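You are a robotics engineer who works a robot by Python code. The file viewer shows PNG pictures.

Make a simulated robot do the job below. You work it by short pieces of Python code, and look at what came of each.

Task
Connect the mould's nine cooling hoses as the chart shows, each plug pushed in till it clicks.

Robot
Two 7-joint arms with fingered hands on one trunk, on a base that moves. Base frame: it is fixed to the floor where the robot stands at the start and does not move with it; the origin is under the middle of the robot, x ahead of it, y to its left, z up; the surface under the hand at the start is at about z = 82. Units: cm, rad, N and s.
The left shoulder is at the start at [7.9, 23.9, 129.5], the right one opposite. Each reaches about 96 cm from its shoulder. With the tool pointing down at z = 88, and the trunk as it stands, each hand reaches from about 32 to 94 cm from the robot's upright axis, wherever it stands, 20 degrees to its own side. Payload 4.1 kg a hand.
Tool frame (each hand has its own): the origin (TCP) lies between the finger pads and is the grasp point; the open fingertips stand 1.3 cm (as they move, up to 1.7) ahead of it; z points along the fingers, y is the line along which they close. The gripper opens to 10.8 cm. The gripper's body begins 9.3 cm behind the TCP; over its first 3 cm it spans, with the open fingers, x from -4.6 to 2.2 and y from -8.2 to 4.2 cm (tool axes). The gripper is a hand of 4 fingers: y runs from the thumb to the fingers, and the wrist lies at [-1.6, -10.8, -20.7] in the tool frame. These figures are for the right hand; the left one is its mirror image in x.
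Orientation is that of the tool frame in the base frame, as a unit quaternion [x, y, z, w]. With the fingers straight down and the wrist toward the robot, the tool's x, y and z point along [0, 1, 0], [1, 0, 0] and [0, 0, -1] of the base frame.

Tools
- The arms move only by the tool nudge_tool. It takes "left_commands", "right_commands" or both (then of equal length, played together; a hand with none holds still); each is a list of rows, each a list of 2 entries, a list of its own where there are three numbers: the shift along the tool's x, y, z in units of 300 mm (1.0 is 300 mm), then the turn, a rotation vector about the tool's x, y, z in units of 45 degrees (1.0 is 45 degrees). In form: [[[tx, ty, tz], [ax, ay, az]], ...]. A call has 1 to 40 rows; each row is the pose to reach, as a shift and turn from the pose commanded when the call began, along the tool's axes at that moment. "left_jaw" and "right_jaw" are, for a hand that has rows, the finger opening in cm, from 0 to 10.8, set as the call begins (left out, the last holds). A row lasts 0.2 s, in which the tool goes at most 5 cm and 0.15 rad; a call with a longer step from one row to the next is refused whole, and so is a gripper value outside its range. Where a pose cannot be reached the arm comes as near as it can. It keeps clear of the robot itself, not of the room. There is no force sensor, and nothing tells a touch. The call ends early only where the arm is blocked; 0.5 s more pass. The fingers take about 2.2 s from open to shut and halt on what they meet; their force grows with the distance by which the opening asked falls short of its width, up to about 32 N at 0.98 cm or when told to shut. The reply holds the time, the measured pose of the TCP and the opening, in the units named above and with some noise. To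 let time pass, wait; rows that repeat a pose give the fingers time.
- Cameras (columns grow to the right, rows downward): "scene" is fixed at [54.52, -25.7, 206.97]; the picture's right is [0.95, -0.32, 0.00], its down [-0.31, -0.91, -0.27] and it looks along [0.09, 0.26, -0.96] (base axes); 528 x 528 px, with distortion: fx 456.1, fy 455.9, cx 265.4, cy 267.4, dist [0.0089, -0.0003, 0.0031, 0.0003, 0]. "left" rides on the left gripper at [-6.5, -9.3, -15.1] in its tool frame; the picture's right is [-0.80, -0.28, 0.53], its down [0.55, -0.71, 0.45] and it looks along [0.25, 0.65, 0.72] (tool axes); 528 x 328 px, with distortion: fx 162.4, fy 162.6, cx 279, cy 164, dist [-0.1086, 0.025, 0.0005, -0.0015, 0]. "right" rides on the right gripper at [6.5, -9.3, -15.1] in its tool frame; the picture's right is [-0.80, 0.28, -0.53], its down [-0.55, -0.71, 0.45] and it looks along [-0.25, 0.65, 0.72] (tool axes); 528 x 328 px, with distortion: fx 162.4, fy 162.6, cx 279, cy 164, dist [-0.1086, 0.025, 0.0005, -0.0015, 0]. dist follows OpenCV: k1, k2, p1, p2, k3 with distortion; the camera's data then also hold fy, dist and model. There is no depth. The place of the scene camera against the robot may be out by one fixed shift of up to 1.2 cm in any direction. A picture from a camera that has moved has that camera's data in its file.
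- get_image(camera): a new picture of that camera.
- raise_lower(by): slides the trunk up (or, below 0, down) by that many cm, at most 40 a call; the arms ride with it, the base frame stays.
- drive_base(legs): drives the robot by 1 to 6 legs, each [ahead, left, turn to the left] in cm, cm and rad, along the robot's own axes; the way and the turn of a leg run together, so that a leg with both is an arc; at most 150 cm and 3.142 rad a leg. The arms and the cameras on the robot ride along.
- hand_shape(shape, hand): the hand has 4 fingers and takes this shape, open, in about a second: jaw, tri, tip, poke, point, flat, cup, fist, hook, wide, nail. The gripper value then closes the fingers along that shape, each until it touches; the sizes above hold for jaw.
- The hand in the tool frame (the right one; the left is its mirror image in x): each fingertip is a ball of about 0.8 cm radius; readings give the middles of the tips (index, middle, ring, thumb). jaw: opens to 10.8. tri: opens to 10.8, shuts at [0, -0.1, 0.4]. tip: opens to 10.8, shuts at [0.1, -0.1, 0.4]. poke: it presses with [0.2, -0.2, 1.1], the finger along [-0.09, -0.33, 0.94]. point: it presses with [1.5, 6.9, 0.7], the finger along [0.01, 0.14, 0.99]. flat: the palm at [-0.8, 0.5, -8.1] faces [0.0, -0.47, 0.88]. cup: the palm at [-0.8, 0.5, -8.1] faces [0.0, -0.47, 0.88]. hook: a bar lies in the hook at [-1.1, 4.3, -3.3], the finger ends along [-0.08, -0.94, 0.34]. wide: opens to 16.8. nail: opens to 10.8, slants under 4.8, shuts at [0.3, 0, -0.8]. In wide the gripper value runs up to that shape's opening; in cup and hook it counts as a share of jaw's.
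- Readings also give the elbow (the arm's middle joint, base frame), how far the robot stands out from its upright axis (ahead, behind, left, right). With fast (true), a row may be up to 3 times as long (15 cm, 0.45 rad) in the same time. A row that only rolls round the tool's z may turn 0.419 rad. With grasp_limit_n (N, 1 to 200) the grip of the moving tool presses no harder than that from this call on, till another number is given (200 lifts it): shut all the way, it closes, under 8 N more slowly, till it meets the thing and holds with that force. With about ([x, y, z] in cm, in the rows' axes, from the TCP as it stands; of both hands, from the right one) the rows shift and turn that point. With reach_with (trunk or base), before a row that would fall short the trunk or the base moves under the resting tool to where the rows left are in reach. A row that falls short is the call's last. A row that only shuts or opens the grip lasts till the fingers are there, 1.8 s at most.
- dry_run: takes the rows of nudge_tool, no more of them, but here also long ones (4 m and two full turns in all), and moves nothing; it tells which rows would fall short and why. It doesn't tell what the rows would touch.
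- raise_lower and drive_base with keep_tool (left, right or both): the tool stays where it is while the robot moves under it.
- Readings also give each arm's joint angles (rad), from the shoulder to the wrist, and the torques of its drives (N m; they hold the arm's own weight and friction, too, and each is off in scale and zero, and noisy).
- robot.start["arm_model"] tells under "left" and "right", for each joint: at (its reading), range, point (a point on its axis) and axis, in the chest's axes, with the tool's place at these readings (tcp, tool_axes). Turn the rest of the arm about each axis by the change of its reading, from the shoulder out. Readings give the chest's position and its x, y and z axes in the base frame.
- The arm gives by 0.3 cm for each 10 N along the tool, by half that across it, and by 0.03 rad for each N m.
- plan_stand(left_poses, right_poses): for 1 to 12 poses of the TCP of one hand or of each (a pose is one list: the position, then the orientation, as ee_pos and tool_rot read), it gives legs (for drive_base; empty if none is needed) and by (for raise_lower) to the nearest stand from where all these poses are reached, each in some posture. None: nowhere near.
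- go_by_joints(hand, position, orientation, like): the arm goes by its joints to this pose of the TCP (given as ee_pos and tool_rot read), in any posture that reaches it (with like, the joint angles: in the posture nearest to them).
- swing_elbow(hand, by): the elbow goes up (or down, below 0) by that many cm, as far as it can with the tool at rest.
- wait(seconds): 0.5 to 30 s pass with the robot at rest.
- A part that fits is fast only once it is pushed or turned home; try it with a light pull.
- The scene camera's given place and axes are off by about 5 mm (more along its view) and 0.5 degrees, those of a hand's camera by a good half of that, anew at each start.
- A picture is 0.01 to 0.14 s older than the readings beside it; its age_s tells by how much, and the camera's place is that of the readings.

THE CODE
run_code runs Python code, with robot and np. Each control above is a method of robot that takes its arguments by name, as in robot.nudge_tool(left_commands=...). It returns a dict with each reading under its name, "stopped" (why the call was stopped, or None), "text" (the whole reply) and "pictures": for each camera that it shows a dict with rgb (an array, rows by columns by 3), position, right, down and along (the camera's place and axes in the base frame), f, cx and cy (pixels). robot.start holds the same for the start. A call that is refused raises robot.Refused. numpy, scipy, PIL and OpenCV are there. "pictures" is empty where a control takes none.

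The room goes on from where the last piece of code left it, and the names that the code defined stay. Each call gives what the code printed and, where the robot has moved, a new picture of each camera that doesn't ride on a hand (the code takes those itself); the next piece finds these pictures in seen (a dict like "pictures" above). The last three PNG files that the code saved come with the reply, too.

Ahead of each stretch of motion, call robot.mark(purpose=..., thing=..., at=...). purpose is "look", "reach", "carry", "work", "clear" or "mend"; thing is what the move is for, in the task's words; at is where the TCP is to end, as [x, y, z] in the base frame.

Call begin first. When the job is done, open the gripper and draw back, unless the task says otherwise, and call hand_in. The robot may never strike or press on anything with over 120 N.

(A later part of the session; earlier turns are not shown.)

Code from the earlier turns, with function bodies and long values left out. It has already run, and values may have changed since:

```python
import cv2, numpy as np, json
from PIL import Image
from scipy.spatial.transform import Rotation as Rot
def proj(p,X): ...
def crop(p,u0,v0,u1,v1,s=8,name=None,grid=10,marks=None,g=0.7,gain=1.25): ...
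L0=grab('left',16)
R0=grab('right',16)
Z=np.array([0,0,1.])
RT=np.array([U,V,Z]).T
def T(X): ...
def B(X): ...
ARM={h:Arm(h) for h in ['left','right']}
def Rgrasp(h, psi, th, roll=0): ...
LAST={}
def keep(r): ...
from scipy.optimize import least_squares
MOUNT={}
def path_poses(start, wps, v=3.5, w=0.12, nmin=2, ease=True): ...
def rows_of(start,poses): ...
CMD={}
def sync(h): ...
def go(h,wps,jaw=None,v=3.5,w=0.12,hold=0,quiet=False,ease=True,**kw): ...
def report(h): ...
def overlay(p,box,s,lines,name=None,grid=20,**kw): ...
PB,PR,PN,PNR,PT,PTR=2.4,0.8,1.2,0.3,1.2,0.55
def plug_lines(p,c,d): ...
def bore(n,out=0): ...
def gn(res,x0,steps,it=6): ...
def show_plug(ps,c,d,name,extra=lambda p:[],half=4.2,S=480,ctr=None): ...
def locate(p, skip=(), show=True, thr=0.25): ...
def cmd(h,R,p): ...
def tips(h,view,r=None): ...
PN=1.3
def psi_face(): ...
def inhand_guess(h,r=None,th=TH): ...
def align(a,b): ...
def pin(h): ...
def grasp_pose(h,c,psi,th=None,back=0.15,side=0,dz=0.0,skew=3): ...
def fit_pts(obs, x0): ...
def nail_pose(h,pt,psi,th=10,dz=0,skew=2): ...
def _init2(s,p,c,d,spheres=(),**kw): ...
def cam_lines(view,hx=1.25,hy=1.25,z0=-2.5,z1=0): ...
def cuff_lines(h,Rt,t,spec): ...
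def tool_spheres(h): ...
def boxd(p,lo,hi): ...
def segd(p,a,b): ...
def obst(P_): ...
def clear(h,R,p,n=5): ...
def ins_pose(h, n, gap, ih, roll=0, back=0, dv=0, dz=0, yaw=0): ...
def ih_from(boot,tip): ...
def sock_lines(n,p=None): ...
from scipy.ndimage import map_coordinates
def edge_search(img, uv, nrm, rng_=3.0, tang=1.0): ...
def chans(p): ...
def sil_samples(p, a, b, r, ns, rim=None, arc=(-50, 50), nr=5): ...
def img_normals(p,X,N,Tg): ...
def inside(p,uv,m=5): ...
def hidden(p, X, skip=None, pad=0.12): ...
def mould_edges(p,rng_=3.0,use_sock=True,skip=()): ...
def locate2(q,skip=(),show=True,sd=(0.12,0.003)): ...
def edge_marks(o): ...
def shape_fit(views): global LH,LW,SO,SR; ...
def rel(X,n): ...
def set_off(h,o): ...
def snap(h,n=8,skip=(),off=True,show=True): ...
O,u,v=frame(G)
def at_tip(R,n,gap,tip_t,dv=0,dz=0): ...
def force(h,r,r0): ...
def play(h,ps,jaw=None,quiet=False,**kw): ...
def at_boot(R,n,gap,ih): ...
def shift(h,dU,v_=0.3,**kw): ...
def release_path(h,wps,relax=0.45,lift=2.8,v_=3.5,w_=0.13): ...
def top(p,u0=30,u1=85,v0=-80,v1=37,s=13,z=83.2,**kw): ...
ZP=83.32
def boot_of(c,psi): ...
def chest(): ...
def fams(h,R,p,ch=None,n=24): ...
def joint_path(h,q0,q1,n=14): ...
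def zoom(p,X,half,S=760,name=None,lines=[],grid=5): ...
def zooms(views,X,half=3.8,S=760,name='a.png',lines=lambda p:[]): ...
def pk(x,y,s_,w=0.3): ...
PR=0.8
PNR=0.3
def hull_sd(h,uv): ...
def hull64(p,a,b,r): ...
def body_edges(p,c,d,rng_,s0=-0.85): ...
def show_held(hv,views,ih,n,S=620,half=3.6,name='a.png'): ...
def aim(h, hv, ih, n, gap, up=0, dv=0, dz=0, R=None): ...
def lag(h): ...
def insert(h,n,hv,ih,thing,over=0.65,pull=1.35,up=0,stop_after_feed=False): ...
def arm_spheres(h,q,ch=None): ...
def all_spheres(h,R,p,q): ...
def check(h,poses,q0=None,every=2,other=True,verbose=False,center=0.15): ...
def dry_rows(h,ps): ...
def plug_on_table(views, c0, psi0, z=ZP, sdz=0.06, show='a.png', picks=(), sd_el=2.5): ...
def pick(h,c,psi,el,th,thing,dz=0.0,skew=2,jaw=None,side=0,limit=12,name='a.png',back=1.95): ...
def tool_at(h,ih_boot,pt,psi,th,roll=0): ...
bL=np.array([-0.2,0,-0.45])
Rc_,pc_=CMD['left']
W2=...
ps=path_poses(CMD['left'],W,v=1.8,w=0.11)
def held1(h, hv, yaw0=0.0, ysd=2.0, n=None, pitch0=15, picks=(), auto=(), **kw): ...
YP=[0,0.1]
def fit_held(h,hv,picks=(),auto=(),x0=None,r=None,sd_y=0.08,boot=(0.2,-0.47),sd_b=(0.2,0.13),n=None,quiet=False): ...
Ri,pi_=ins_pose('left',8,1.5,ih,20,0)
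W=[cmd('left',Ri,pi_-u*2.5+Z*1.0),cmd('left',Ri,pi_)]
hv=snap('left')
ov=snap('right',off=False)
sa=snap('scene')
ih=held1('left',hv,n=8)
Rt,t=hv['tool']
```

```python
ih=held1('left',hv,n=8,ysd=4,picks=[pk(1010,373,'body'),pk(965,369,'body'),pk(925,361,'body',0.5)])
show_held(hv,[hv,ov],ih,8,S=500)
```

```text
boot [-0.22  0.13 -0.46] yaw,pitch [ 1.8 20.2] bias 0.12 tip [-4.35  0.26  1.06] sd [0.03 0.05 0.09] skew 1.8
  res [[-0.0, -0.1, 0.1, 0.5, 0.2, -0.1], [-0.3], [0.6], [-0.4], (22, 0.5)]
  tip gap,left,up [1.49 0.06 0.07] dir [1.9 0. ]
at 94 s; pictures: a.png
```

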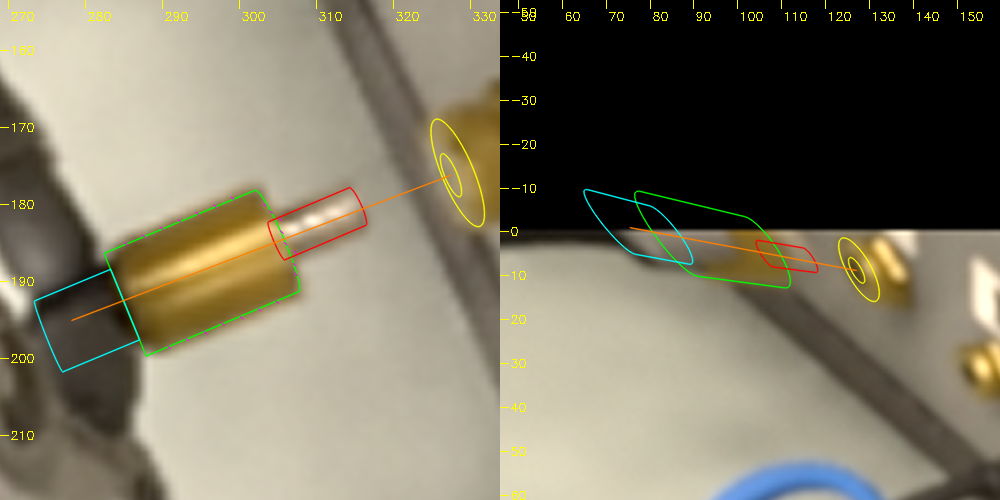

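```python
ok=insert('left',8,hv,ih,'black hose plug into socket 8',over=0.8,pull=1.45)
hv2=snap('left',off=False,show=False);sa=snap('scene')
zooms([hv2],bore(8,1.0),3.2,S=480,lines=lambda p:sock_lines(8)+plug_lines(p,bore(8,1.2),u))
top(sa,u0=42,u1=75,v0=-25,v1=25,s=22,name='b.png',gain=1.5)
```

```text
feed F [11.6  0.1  0.7] lag [-0.47 -0.    0.03] w 0.5 [-0.29, 1.18, -0.78] [-0.18, -1.04, -0.83]
HALT after feed
at 96 s; pictures: scene, a.png, b.png
```

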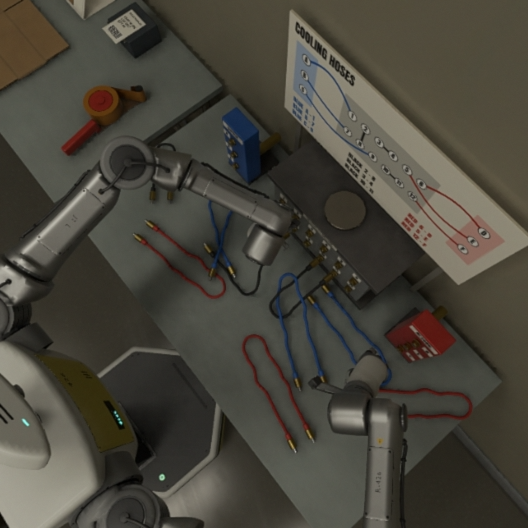

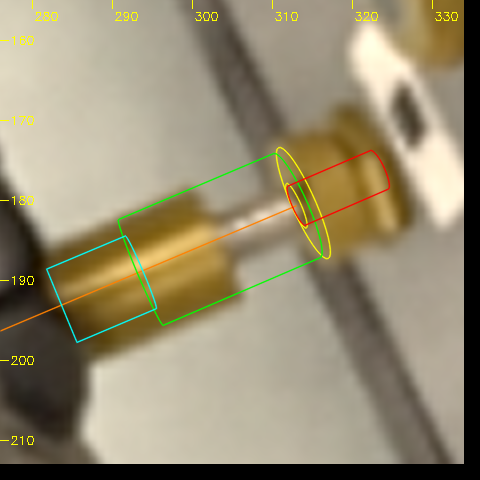

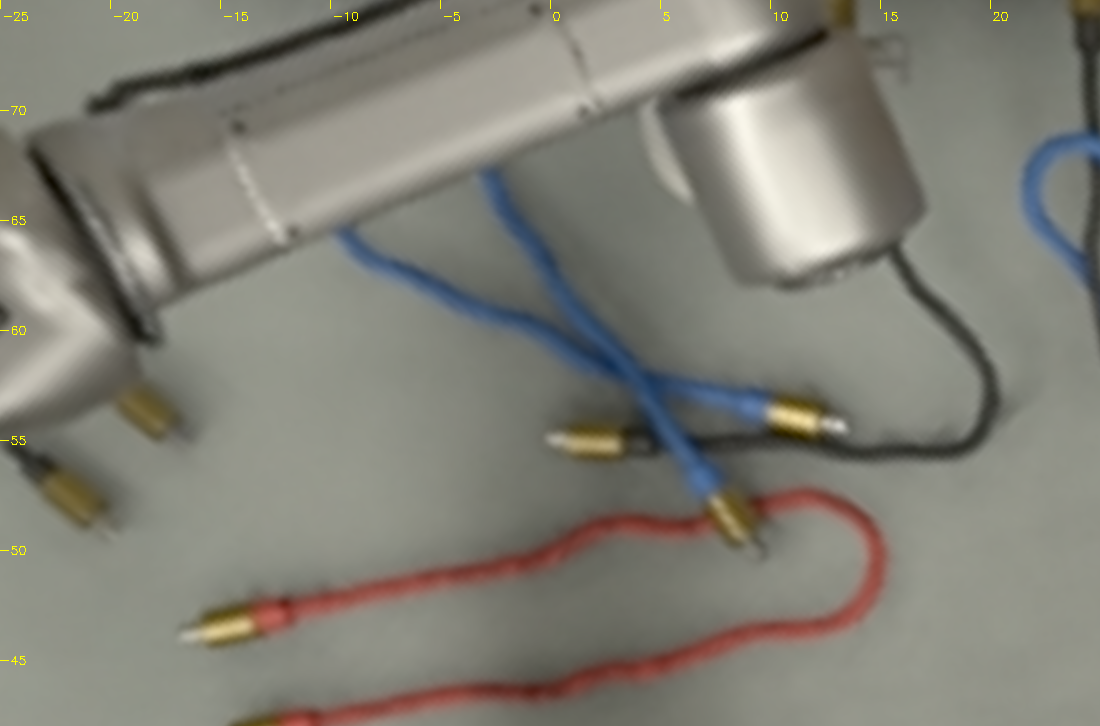

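```python
ov2=snap('right',n=16,off=False)
ih2=held1('left',hv2,n=8,yaw0=1.8,ysd=1.5)
Rt,t=hv2['tool']
a=overlay(ov2,(95,0,150,28),22,[],grid=5,gain=2.2,g=0.9);b=overlay(ov2,(95,0,150,28),22,sock_lines(8)+plug_lines(ov2,t+Rt@ih2[0],Rt@ih2[1]),grid=5,gain=2.2,g=0.9)
Image.fromarray(np.vstack([a,b])).save('a.png')
crop(hv2,295,165,330,198,s=20,name='b.png',gain=2.2,g=0.9,grid=5)
```

```text
right edges 60 0 mad 0.08 corr [-0.   -0.06 -0.15] [3.  1.2 2.7] bias [0.39 0.  ]
boot [ 0.01  0.11 -0.47] yaw,pitch [ 2.1 19.1] bias 0.11 tip [-4.14  0.27  0.97] sd [0.03 0.05 0.26] skew 2.8
  res [[-0.1, 1.1, -0.0, 0.2, 0.1, -0.2], (22, 0.5)]
  tip gap,left,up [-0.03 -0.03 -0.  ] dir [0.4 1. ]
at 96 s; pictures: a.png, b.png
```

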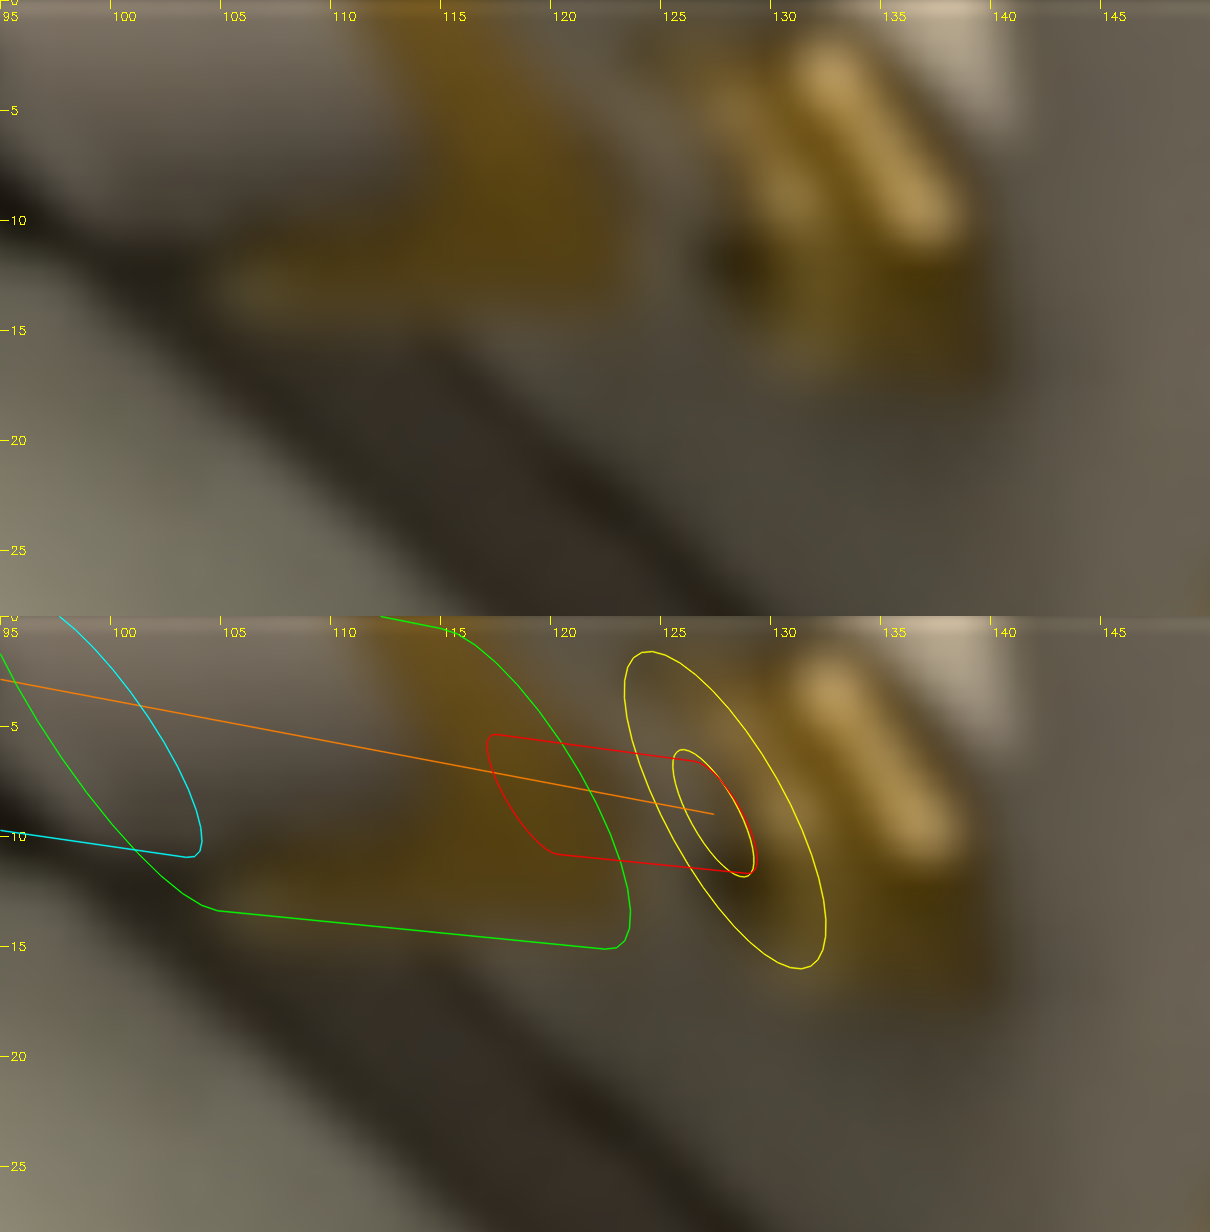

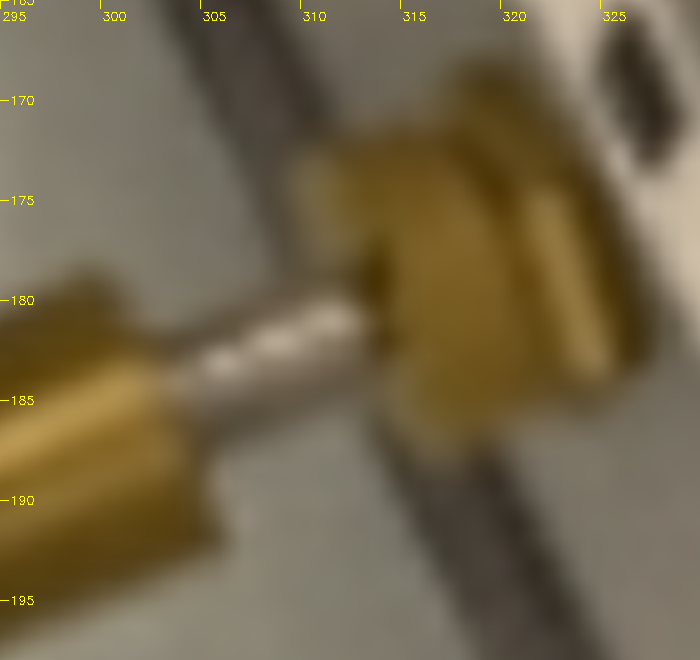

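```python
robot.mark(purpose='mend',thing='black hose plug at socket 8',at=(CMD['left'][1]-u*0.8).round(1).tolist())
r=shift('left',-0.85,0.45)
hv=snap('left');ov=snap('right',n=16,off=False)
ih=held1('left',hv,n=8,yaw0=1.8,ysd=1.5,sd_b=(0.3,0.13))
Rt,t=hv['tool']
a=overlay(ov,(95,0,150,24),22,[],grid=5,gain=2.2,g=0.9);b=overlay(ov,(95,0,150,24),22,sock_lines(8)+plug_lines(ov,t+Rt@ih[0],Rt@ih[1]),grid=5,gain=2.2,g=0.9)
Image.fromarray(np.vstack([a,b])).save('a.png')
zooms([hv],bore(8,1.5),3.0,S=600,name='b.png',lines=lambda p:sock_lines(8)+plug_lines(p,t+Rt@ih[0],Rt@ih[1]))
```

```text
left t 96.7 T [ 70.58 -14.74  88.84] err [ 0.17 -0.11  0.07] [ 0.07 -0.    0.06] [ 2.  1. -0.] w 0.41 tips [-0.72, 1.08, -0.67] [-0.18, -1.04, -0.83] 
  q [1.68, 0.59, -1.82, 1.4, -1.72, 1.27, -0.22] tau [25.11, 9.64, 7.6, -2.43, 0.24, 0.17, 0.04] chest z 118.41
  left edges 62 22 mad 0.11 corr [-0.1  -0.08 -0.05] [-0.6  6.2  0.6] bias [ 0.21 -0.2 ]
  off [ 0.2  -0.06  0.14] [-1.2 -4.2 -3. ]
  right edges 60 0 mad 0.08 corr [-0.06 -0.04 -0.11] [3.6 1.3 2.4] bias [0.4 0. ]
boot [-0.21  0.02 -0.36] yaw,pitch [ 2.3 12.9] bias -0.03 tip [-4.49  0.19  0.63] sd [0.03 0.05 0.27] skew 14.3
  res [[-0.7, -0.0, 0.9, 0.3, -0.0, -0.7], (22, 0.7)]
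  tip gap,left,up [0.16 0.07 0.41] dir [2.8 7. ]
at 97 s; pictures: scene, a.png, b.png
```

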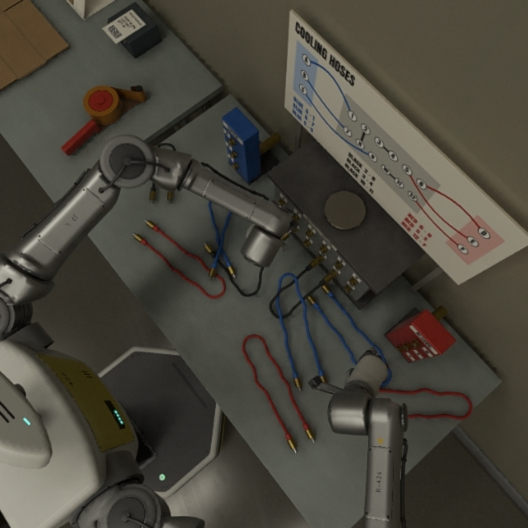

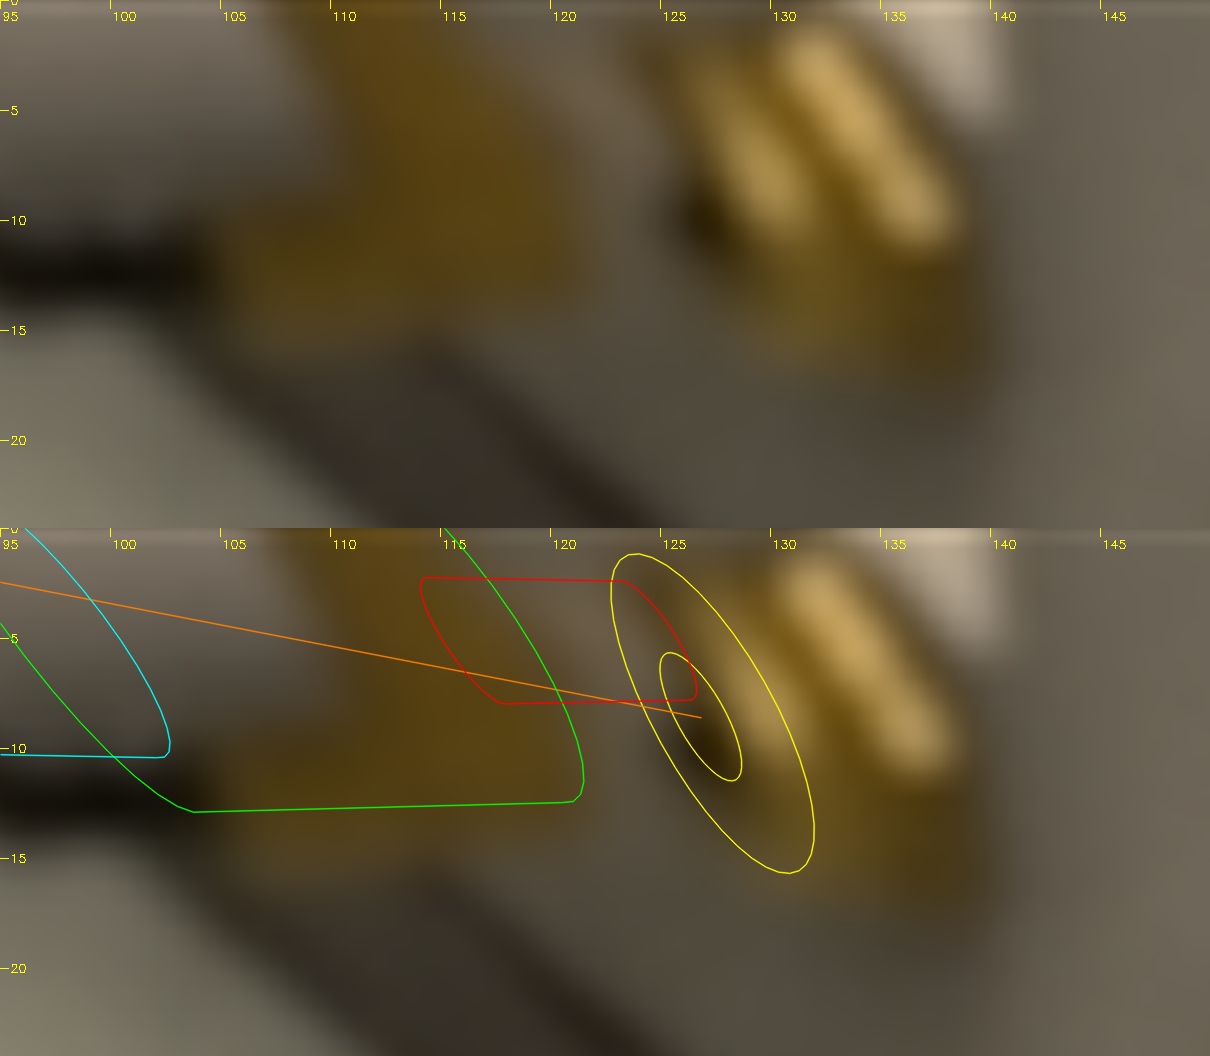

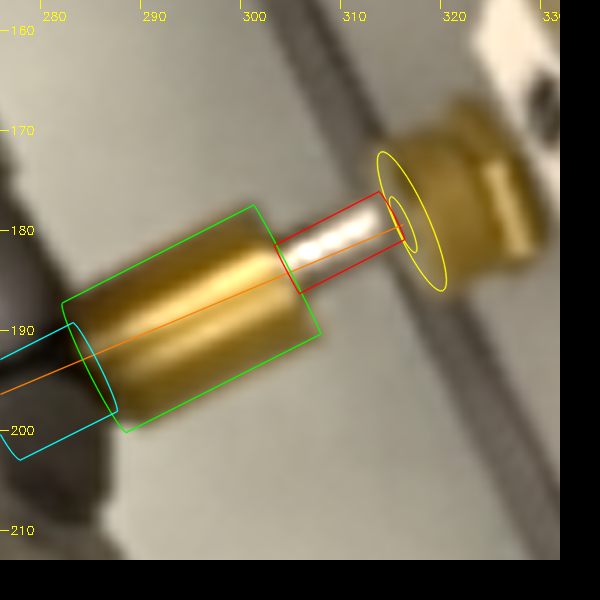

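```python
ih=held1('left',hv,n=8,yaw0=0,ysd=6,sd_b=(0.3,0.5),sd_y=0.15,picks=[(ov,'body',np.array(a),0.3) for a in [(106.5,16.4),(113,15.4),(119.5,14.3)]]+[(ov,'boot',np.array((100,14.3)),0.6)])
Rt,t=hv['tool']
overlay(ov,(95,0,150,24),18,sock_lines(8)+plug_lines(ov,t+Rt@ih[0],Rt@ih[1]),'a.png',grid=5,gain=2.2,g=0.9)
for up in (0,3,6): print(up,clear('left',*aim('left',hv,ih,8,-1.6,up=up)))
```

```text
boot [-0.09  0.25  0.1 ] yaw,pitch [0.7 8. ] bias 0.08 tip [-4.44  0.3   0.72] sd [0.04 0.06 0.08] skew 14.3
  res [[1.2, 0.4, 1.1, 0.1, -0.2, -0.3], [0.4], [0.2], [-0.2], [-0.4], (22, 0.7)]
  tip gap,left,up [0.17 0.14 0.28] dir [ 3.  12.2]
0 [(1.41, 'mcp', 's1'), (1.68, 'thenar', 's2'), (2.24, 'pip', 's7'), (2.4, 'dip', 's7'), (2.53, 'wrist', 's2')]
3 [(1.82, 'mcp', 's1'), (2.06, 'thenar', 's2'), (2.21, 'pip', 's7'), (2.39, 'dip', 's7'), (2.77, 'cam', 'top')]
6 [(2.19, 'pip', 's7'), (2.22, 'mcp', 's1'), (2.38, 'dip', 's7'), (2.45, 'thenar', 's2'), (2.86, 'cam', 'top')]
at 97 s; pictures: a.png
```

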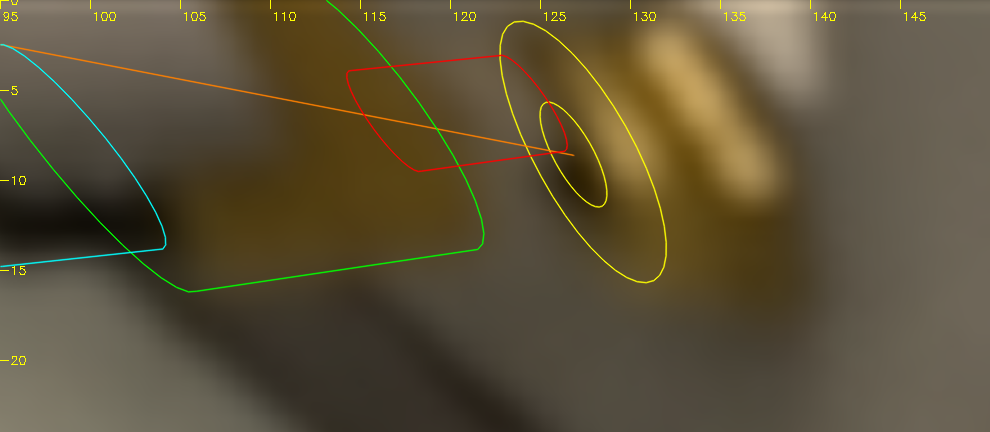

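```python
Rn,pn=aim('left',hv,ih,8,0.22,up=2)
r=go('left',[cmd('left',Rn,pn)],v=0.5,w=0.06,grasp_limit_n=24)
x0=fit_held.x.copy()
hv=snap('left');ov=snap('right',n=16,off=False,show=False)
Rt,t=hv['tool']
print(rel(t+Rt@(ih[0]+ih[1]*2.5),8).round(2))
a=overlay(ov,(95,0,150,24),20,[],grid=5,gain=2.2,g=0.9);b=overlay(ov,(95,0,150,24),20,sock_lines(8)+plug_lines(ov,t+Rt@ih[0],Rt@ih[1]),grid=5,gain=2.2,g=0.9)
Image.fromarray(np.vstack([a,b])).save('a.png')
zooms([hv],bore(8,1.5),3.0,S=600,name='b.png',lines=lambda p:sock_lines(8)+plug_lines(p,t+Rt@ih[0],Rt@ih[1]))
```

```text
left t 98.6 T [ 70.38 -14.71  89.19] err [ 0.18 -0.09 -0.05] [-0.07 -0.15 -0.14] [3. 1. 3.] w 0.41 tips [-0.31, 1.11, -0.74] [-0.18, -1.05, -0.83] 
  q [1.66, 0.59, -1.78, 1.28, -1.57, 1.34, -0.48] tau [26.09, 9.91, 7.75, -2.25, 0.39, 0.08, 0.12] chest z 118.41
  left edges 20 30 mad 0.13 corr [-0.15 -0.04 -0.21] [-3.8 -3.3  4.1] bias [ 0.17 -0.24]
  off [-0.01 -0.1   0.21] [0.3 6.9 1.5]
[ 0.44 -0.01  0.01]
at 99 s; pictures: scene, a.png, b.png
```

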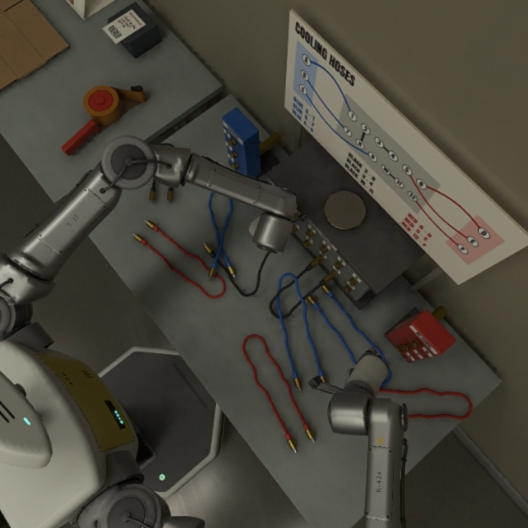

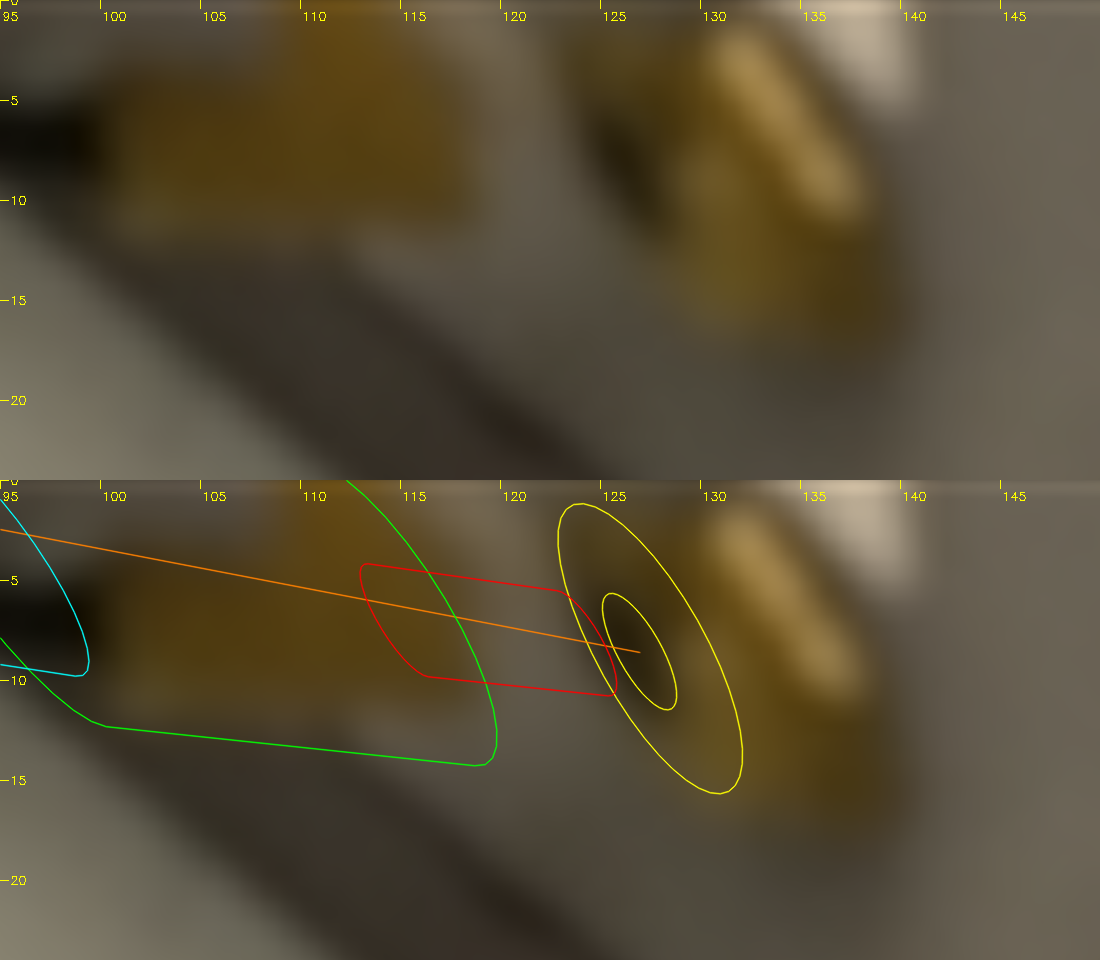

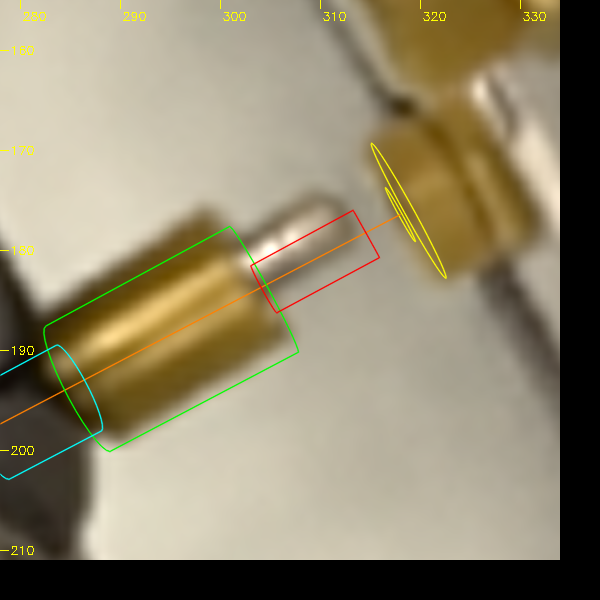

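```python
ih=held1('left',hv,n=8,yaw0=0,ysd=6,sd_b=(0.3,0.5),sd_y=0.15,picks=[(ov,'body',np.array(a),0.3) for a in [(102,12.4),(110,12.2),(117.3,12.0)]]+[(ov,'boot',np.array((97,9.6)),0.6)])
Rt,t=hv['tool']
overlay(ov,(95,0,150,24),18,sock_lines(8)+plug_lines(ov,t+Rt@ih[0],Rt@ih[1]),'a.png',grid=5,gain=2.2,g=0.9)
for up in (0,3,6,9): print(up,clear('left',*aim('left',hv,ih,8,-1.6,up=up)))
```

```text
boot [0.08 0.31 0.15] yaw,pitch [2.5 2.8] bias 0.05 tip [-4.31  0.5   0.37] sd [0.03 0.06 0.09] skew 3.4
  res [[1.5, 0.9, 1.2, 0.4, -0.3, -0.4], [0.5], [-0.1], [-0.0], [-0.1], (22, 0.4)]
  tip gap,left,up [0.62 0.28 0.25] dir [3.8 5.6]
0 [(0.45, 'mcp', 's1'), (1.07, 'thenar', 's2'), (1.73, 'wrist', 's2'), (1.82, 'pip', 's7'), (1.84, 'cam', 'ring')]
3 [(0.85, 'mcp', 's1'), (1.43, 'thenar', 's2'), (1.79, 'pip', 's7'), (2.1, 'wrist', 's2'), (2.13, 'dip', 's7')]
6 [(1.25, 'mcp', 's1'), (1.76, 'pip', 's7'), (1.82, 'thenar', 's2'), (2.13, 'dip', 's7'), (2.49, 'wrist', 's2')]
9 [(1.65, 'mcp', 's1'), (1.74, 'pip', 's7'), (2.12, 'dip', 's7'), (2.21, 'thenar', 's2'), (2.54, 'cam', 'top')]
at 99 s; pictures: a.png
```

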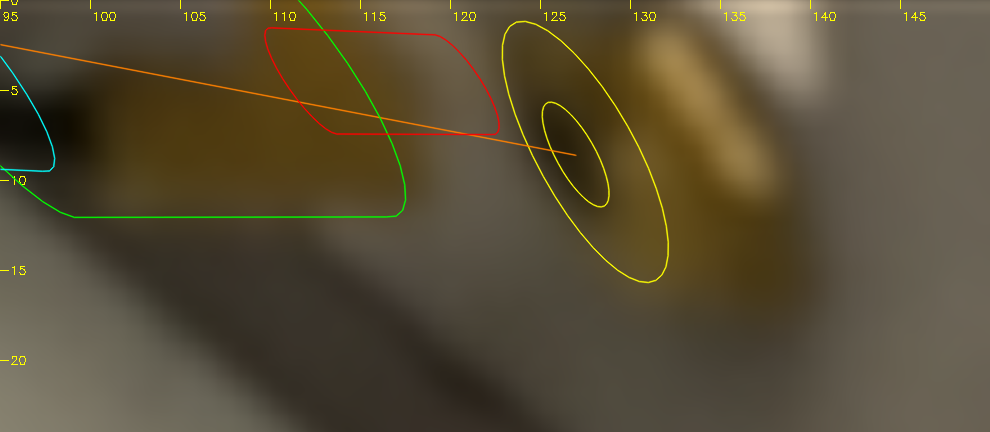

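```python
Rn,pn=aim('left',hv,ih,8,0.35,up=5)
r0=dict(LAST);l0=lag('left')
r=go('left',[cmd('left',Rn,pn),cmd('left',Rn,pn+u*0.62)],v=0.3,w=0.04,ease=False,grasp_limit_n=30);print(force('left',r,r0),(lag('left')-l0).round(2))
hv=snap('left',off=False);ov=snap('right',n=16,off=False,show=False)
Rt,t=hv['tool']
print(rel(t+Rt@(ih[0]+ih[1]*2.5),8).round(2))
a=overlay(ov,(95,0,150,24),20,[],grid=5,gain=2.2,g=0.9);b=overlay(ov,(95,0,150,24),20,sock_lines(8)+plug_lines(ov,t+Rt@ih[0],Rt@ih[1]),grid=5,gain=2.2,g=0.9)
Image.fromarray(np.vstack([a,b])).save('a.png')
zooms([hv],bore(8,1.5),3.0,S=600,name='b.png',lines=lambda p:sock_lines(8)+plug_lines(p,t+Rt@ih[0],Rt@ih[1]))
```

```text
left t 99.9 T [ 71.21 -14.55  89.1 ] err [0.   0.1  0.02] [ 0.03 -0.03 -0.01] [-1.  4.  6.] w 0.05 tips [-0.39, 0.73, -0.88] [-0.27, -0.39, -1.08] 
  q [1.65, 0.58, -1.77, 1.23, -1.56, 1.34, -0.58] tau [26.28, 8.87, 7.76, -2.09, 0.52, 0.23, 0.14] chest z 118.41
[-0.8 -0.3  0.2] [-0.04  0.15  0.11]
  left edges 0 33 mad 0.1 corr [ 0.02  0.02 -0.29] [-1.7  1.7  0.7] bias [ 0.   -0.22]
[-0.33  0.04  0.08]
at 100 s; pictures: scene, a.png, b.png
```

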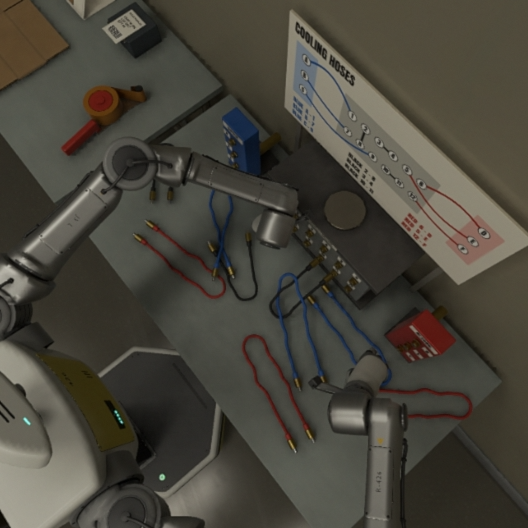

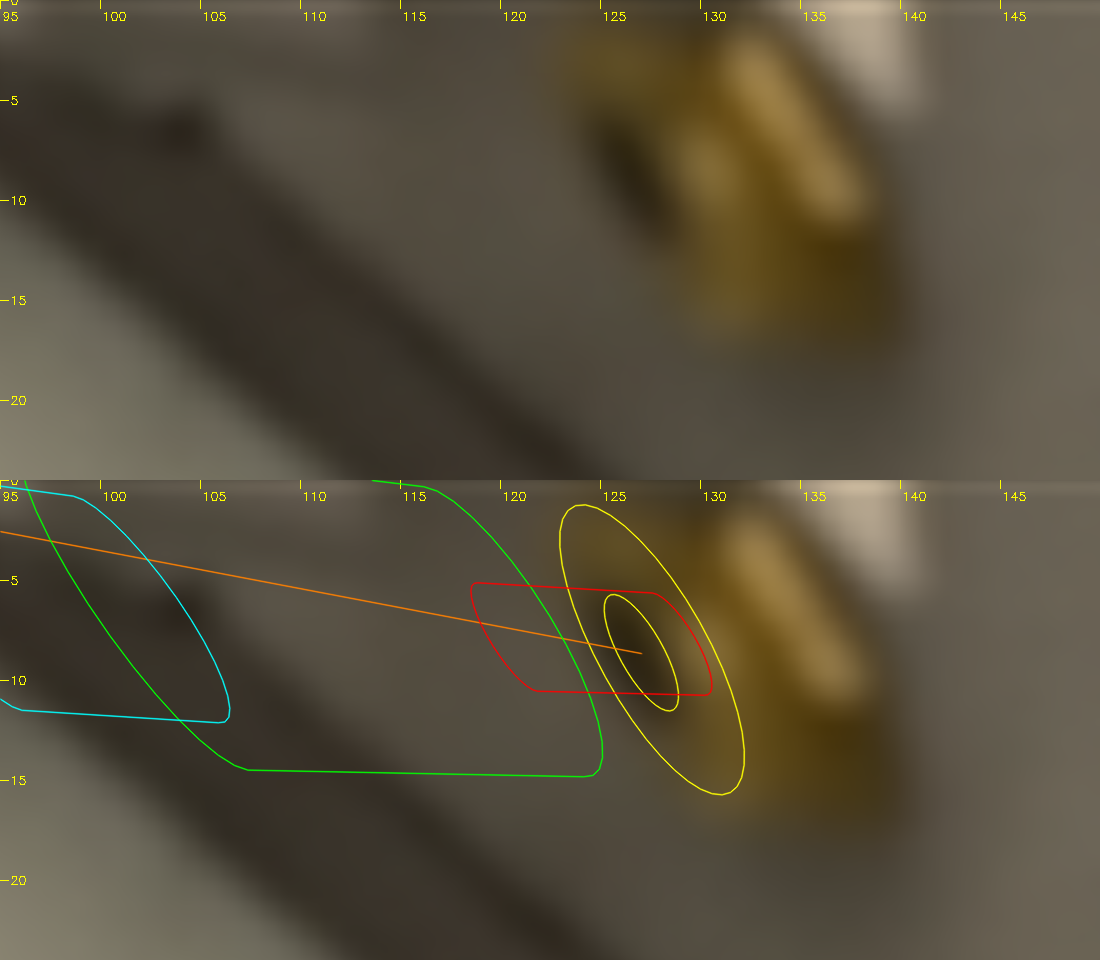

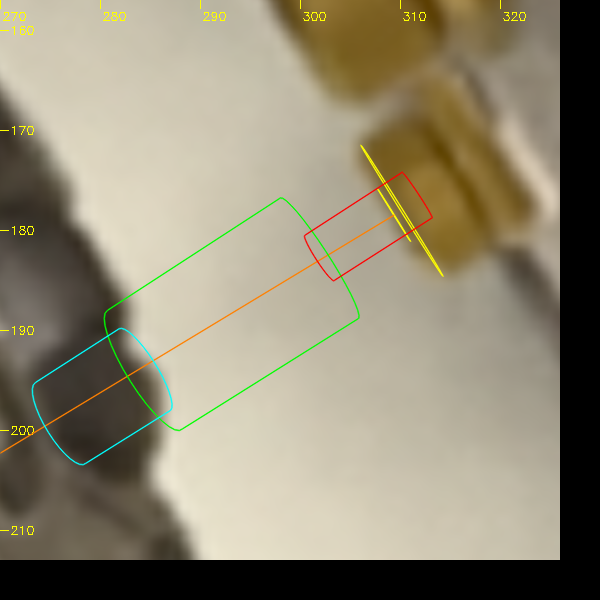

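```python
sa=snap('scene',n=12)
top(sa,u0=42,u1=78,v0=-35,v1=25,s=20,name='b.png',gain=1.5)
crop(hv,130,0,528,328,s=2.6,name='c.png',grid=50,gain=1.5)
```

```text
at 100 s; pictures: b.png, c.png
```

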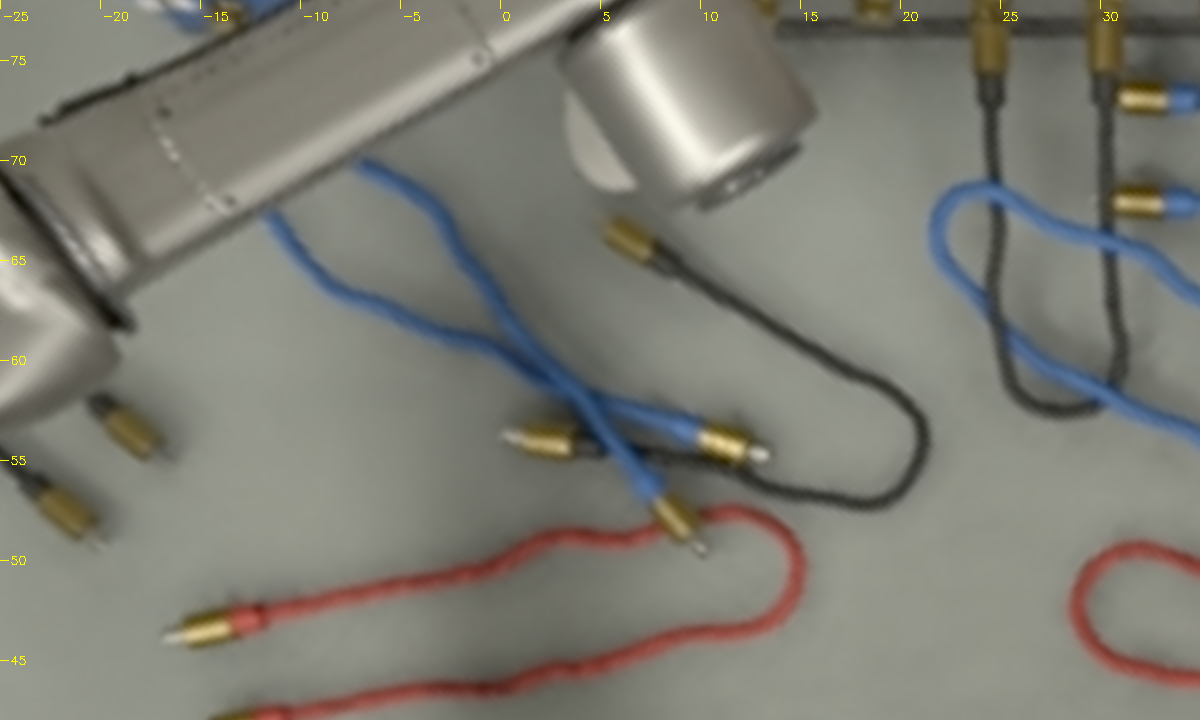

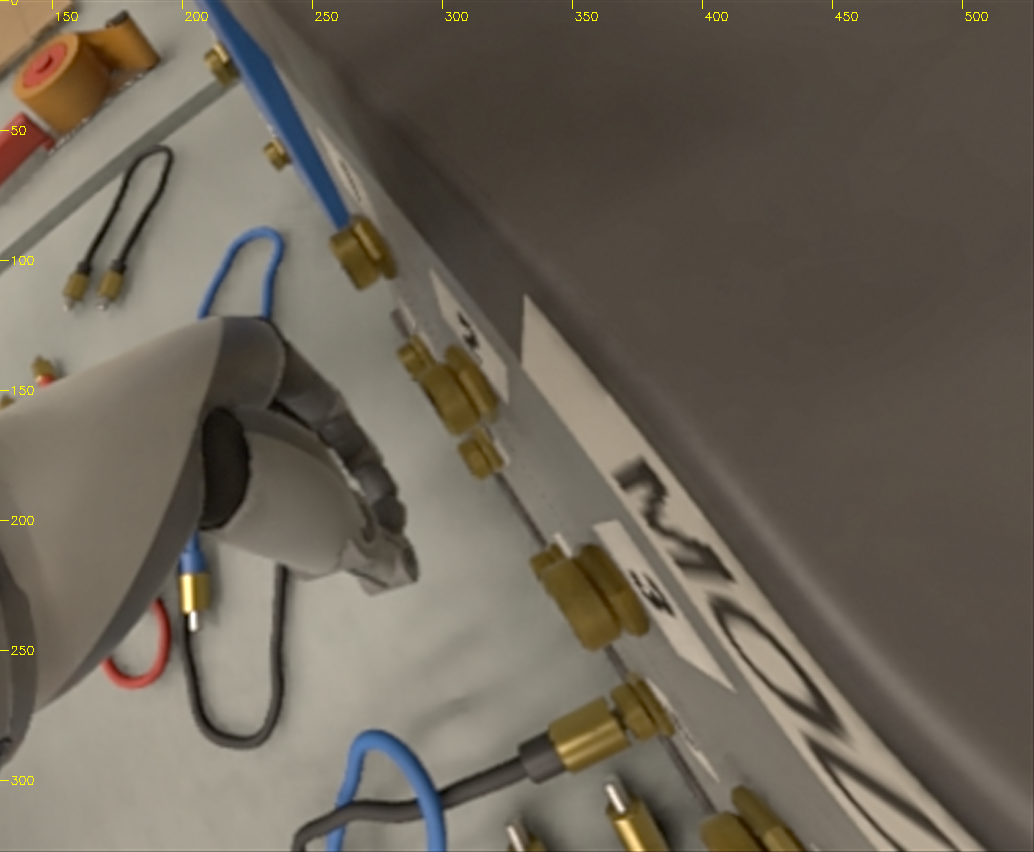

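```python
def cam_at(h,R,p):
    Rm,m=MOUNT[h];q_=dict(L0 if h=='left' else R0);q_['position']=p+R@m;q_['right'],q_['down'],q_['along']=(R@Rm).T;return q_
def free_px(h,uv):
    x=uv[0] if h=='right' else 558-uv[0];y=uv[1]
    return min(x-55,y-35,295-y,max(255-x,min(105-y,420-x)))
def obs_search(h,camT,targets,n=3000,zmin=94,seed=0,top=6):
    rs=np.random.default_rng(seed);Rm,m=MOUNT[h];out=[];ch=chest();q0=np.array(LAST[h+'_joint angles']);sx=1 if h=='right' else -1
    for i in range(n):
        psi,th_,roll=sx*rs.uniform(70,200),rs.uniform(-45,45),rs.uniform(-45,60)*-sx
        R=Rgrasp(h,psi,th_,roll);p=B(camT)-R@m
        if p[2]<zmin: continue
        cv=cam_at(h,R,p);f=min(free_px(h,proj(cv,X)) for X in targets)
        if f<5: continue
        ang=Rot.from_matrix(R@CMD[h][0].T).magnitude();out.append((ang-0.005*min(f,40),psi,th_,roll,f))
    out.sort();res=[]
    for sc,psi,th_,roll,f in out[:25]:
        R=Rgrasp(h,psi,th_,roll);p=B(camT)-R@m
        q,e=ARM[h].ik(ch[1].T@(p-ch[0]),ch[1].T@R,q0,it=50,center=0.1)
        cl=clear(h,R,p,1)[0]
        if e<2e-3 and cl[0]>2.5:
            res.append((R,p));print(np.round([psi,th_,roll,f]),T(p).round(0),'m',ARM[h].margin(q).round(2),q.round(1),cl,[proj(cam_at(h,R,p),X).round(0).tolist() for X in targets])
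            if len(res)>=top: break
    return res
res=obs_search('right',[60,-43,103],[bore(n,2) for n in (8,2,9,'C','A')])
k2a,ps_,el_=plug_on_table([sa],B([66,-6.4,ZP]),57,show='a.png')
```

```text
plug [65.89 -6.64 83.32 57.69  1.33 -0.17] [44]
at 100 s; pictures: a.png
```

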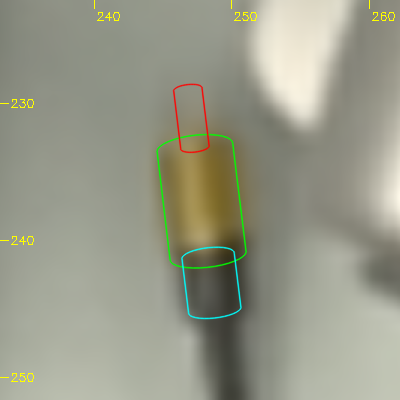

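```python
def obs_search(h,camT,targets,n=4000,zmin=94,seed=0,top=5,tries=60,jit=(3,3,2)):
    rs=np.random.default_rng(seed);Rm,m=MOUNT[h];out=[];ch=chest();q0=np.array(LAST[h+'_joint angles']);sx=1 if h=='right' else -1
    for i in range(n):
        psi,th_,roll=sx*rs.uniform(50,200),rs.uniform(-60,60),rs.uniform(-60,60)
        R=Rgrasp(h,psi,th_,roll);cT=np.array(camT)+rs.uniform(-1,1,3)*jit;p=B(cT)-R@m
        if p[2]<zmin or T(p)[0]>70: continue
        cv=cam_at(h,R,p);f=min(free_px(h,proj(cv,X)) for X in targets)
        if f<0: continue
        ang=Rot.from_matrix(R@CMD[h][0].T).magnitude();out.append((ang-0.01*min(f,30),psi,th_,roll,f,R,p,cT))
    out.sort(key=lambda a:a[0]);res=[];print(len(out),'candidates')
    for sc,psi,th_,roll,f,R,p,cT in out[:tries]:
        q,e=ARM[h].ik(ch[1].T@(p-ch[0]),ch[1].T@R,q0,it=50,center=0.1)
        cl=clear(h,R,p,1)[0]
        if e<2e-3 and cl[0]>2.5 and ARM[h].margin(q)>0.12:
            res.append((R,p));print(np.round([psi,th_,roll,f]),'tcp',T(p).round(0),'cam',cT.round(0),'m',ARM[h].margin(q).round(2),q.round(1),cl,[proj(cam_at(h,R,p),X).round(0).tolist() for X in targets])
            if len(res)>=top: break
    return res
res=obs_search('right',[55,-44,104],[bore(n,2) for n in (8,2,9,'C')])
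print()
res2=obs_search('right',[50,-36,106],[bore(n,2) for n in (8,2,9,'C')])
```

```text
134 candidates
[ 92.  38. -22.  52.] tcp [ 69. -37.  94.] cam [ 54. -42. 106.] m 0.46 [ 0.8  1.1 -0.9  1.8 -2.4  0.4 -1.8] (3.42, 'mid', 's6') [[176.0, 177.0], [166.0, 138.0], [197.0, 183.0], [107.0, 161.0]]
[ 94.  35. -27.  50.] tcp [ 68. -39.  95.] cam [ 52. -43. 105.] m 0.39 [ 0.8  1.2 -0.8  1.9 -2.5  0.4 -1.9] (4.93, 'mid', 's6') [[172.0, 174.0], [167.0, 136.0], [192.0, 181.0], [105.0, 155.0]]
[125.  -3. -22.   8.] tcp [ 68. -44.  95.] cam [ 52. -46. 106.] m 0.57 [ 1.4  1.3 -1.5  1.8 -2.2  0.3 -2.4] (5.46, 'ring', 'top') [[190.0, 95.0], [207.0, 62.0], [201.0, 111.0], [151.0, 43.0]]
[ 92.  34. -25.  21.] tcp [ 70. -42.  95.] cam [ 55. -46. 106.] m 0.52 [ 0.8  1.2 -0.9  1.8 -2.3  0.3 -1.9] (4.54, 'pip', 'top') [[146.0, 170.0], [137.0, 130.0], [166.0, 177.0], [76.0, 150.0]]
[119.  14. -39.  57.] tcp [ 70. -37.  97.] cam [ 53. -43. 104.] m 0.51 [ 1.   1.2 -1.1  1.8 -2.4  0.1 -2.3] (2.86, 'ring', 'top') [[183.0, 167.0], [196.0, 131.0], [198.0, 180.0], [139.0, 128.0]]

264 candidates
[100.  21. -17.  35.] tcp [ 61. -37.  94.] cam [ 48. -39. 108.] m 0.41 [ 1.1  1.3 -1.2  2.1 -2.5  0.7 -1.7] (9.79, 'mid', 's6') [[201.0, 132.0], [203.0, 96.0], [220.0, 141.0], [130.0, 99.0]]
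[118.   5. -17.  26.] tcp [ 67. -33.  96.] cam [ 53. -35. 108.] m 0.65 [ 1.4  1.1 -1.4  1.9 -2.2  0.6 -2.2] (3.7, 'ring', 's6') [[212.0, 131.0], [227.0, 95.0], [229.0, 149.0], [157.0, 72.0]]
[110.   6. -25.  26.] tcp [ 63. -33.  95.] cam [ 47. -33. 106.] m 0.19 [ 1.2  1.1 -1.2  2.2 -2.7  0.9 -1.8] (8.32, 'ring', 's6') [[210.0, 137.0], [226.0, 103.0], [229.0, 153.0], [140.0, 81.0]]
[114.   3. -19.  15.] tcp [ 63. -33.  94.] cam [ 48. -33. 106.] m 0.33 [ 1.3  1.1 -1.3  2.1 -2.5  0.8 -1.9] (8.11, 'ring', 's6') [[222.0, 123.0], [240.0, 88.0], [240.0, 140.0], [157.0, 63.0]]
[117.   1. -13.  10.] tcp [ 65. -34.  94.] cam [ 51. -34. 107.] m 0.58 [ 1.4  1.1 -1.4  1.9 -2.3  0.7 -2.1] (5.14, 'ring', 's6') [[220.0, 114.0], [238.0, 77.0], [237.0, 134.0], [159.0, 45.0]]
at 100 s; pictures: none, as the robot has not moved
```

```python
def free_px(h,uv):
    x=uv[0] if h=='right' else 558-uv[0];y=uv[1]
    return min(x-(20 if h=='right' else 50),y-22,306-y,max(250-x,min(105-y,400-x)))
def obs_opt(h,ports,vmin,n=2500,zmin=94.5,seed=1,spread=(5,10,3,25),lam=1.0,umax=68,start=None):
    rs=np.random.default_rng(seed);R0_,p0=start or CMD[h];out=[];ch=chest();q0=np.array(LAST[h+'_joint angles']);sx=1 if h=='right' else -1
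    for i in range(n):
        k=rs.uniform(0.1,1);R=Rot.from_rotvec(rs.normal(size=3)*np.radians(spread[3])*k).as_matrix()@R0_;p=p0+B(rs.normal(size=3)*spread[:3])*k
        t_=T(p)
        if p[2]<zmin or t_[0]>umax or (t_[1]-vmin)*sx>0: continue
        cv=cam_at(h,R,p);f=min(free_px(h,proj(cv,bore(m,g))) for m in ports for g in (-1,4))
        if f<0: continue
        sens=[]
        for m in ports:
            a=proj(cv,np.array([bore(m,1.5),bore(m,2.5),bore(m,1.5)+Z*0.98-v*0.2*sx]));e=(a[1]-a[0])/np.linalg.norm(a[1]-a[0]);w=a[2]-a[0];sens.append(abs(e[0]*w[1]-e[1]*w[0]))
        cost=Rot.from_matrix(R@CMD[h][0].T).magnitude()+np.linalg.norm(p-CMD[h][1])/25
        out.append((lam*cost-0.5*min(min(sens),8),R,p,min(sens),cv))
    out.sort(key=lambda a:a[0])
    for sc,R,p,se,cv in out[:40]:
        q,e=ARM[h].ik(ch[1].T@(p-ch[0]),ch[1].T@R,q0,it=50,center=0.05);cl=clear(h,R,p,1)[0]
        if e<2e-3 and cl[0]>3 and ARM[h].margin(q)>0.15:
            print('observer tcp',T(p).round(0),'cam',T(cv['position']).round(0),'px/cm',round(se,1),'turn',np.degrees(Rot.from_matrix(R@CMD[h][0].T).magnitude()).round(0),q.round(1),cl,[proj(cv,bore(m,1.5)).round(0).tolist() for m in ports]);return R,p
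    print('none',len(out))
def play2(P,jaws={},quiet=False,**kw):
    n=max(len(a) for a in P.values());P={h:list(a)+[a[-1]]*(n-len(a)) for h,a in P.items()}
    for k in range(0,n,40):
        a={h+'_commands':rows_of(CMD[h],ps[k:k+40]) for h,ps in P.items()};a.update({h+'_jaw':j for h,j in jaws.items()})
        r=keep(robot.nudge_tool(**a,**kw))
        for h,ps in P.items(): CMD[h]=ps[k:k+40][-1]
        extra=[l for l in r['text'].split('\n') if not l.startswith(('time_s','left_','right_','trunk travel','robot x','stands out','chest')) and 'allow a turn' not in l]
        if extra: print('NOTE',extra)
        if r['stopped']:
            print('STOPPED',r['stopped'])
            for h in P: sync(h)
            break
    if not quiet:
        for h in P: report(h)
    return r
def spread_path(h,wps,n):
    ps=path_poses(CMD[h],wps)
    if len(ps)>=n: return ps
    k=len(ps)/n
    return path_poses(CMD[h],wps,v=3.5*max(k,0.35),w=0.12*max(k,0.35))
Ro,po=obs_opt('right',[8,2],-40)
bt=boot_of(k2a,ps_)
for th_ in (8,14,20):
    Rg,pg=nail_pose('left',bt,ps_,th_,skew=0);print(th_,clear('left',Rg,pg,2),clear('left',Rg,pg-Rg[:,2]*4,2))
```

```text
observer tcp [ 66. -51.  95.] cam [ 53. -48. 108.] px/cm 5.1 turn 26.0 [ 1.1  1.4 -1.3  2.  -2.4  0.6 -1.7] (6.22, 'ring', 'sE') [[81.0, 108.0], [58.0, 54.0]]
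8 [(-0.71, 'cam', 'mould'), (-0.17, 'wrist', 'top')] [(-1.01, 'cam', 'top'), (0.73, 'wrist', 'top')]
14 [(0.2, 'cam', 'mould'), (0.85, 'thumbIP', 'table')] [(0.13, 'cam', 'top'), (1.7, 'wrist', 'top')]
20 [(0.82, 'thumbIP', 'table'), (1.03, 'ring', 'table')] [(1.27, 'cam', 'top'), (2.75, 'wrist', 'top')]
at 100 s; pictures: none, as the robot has not moved
```

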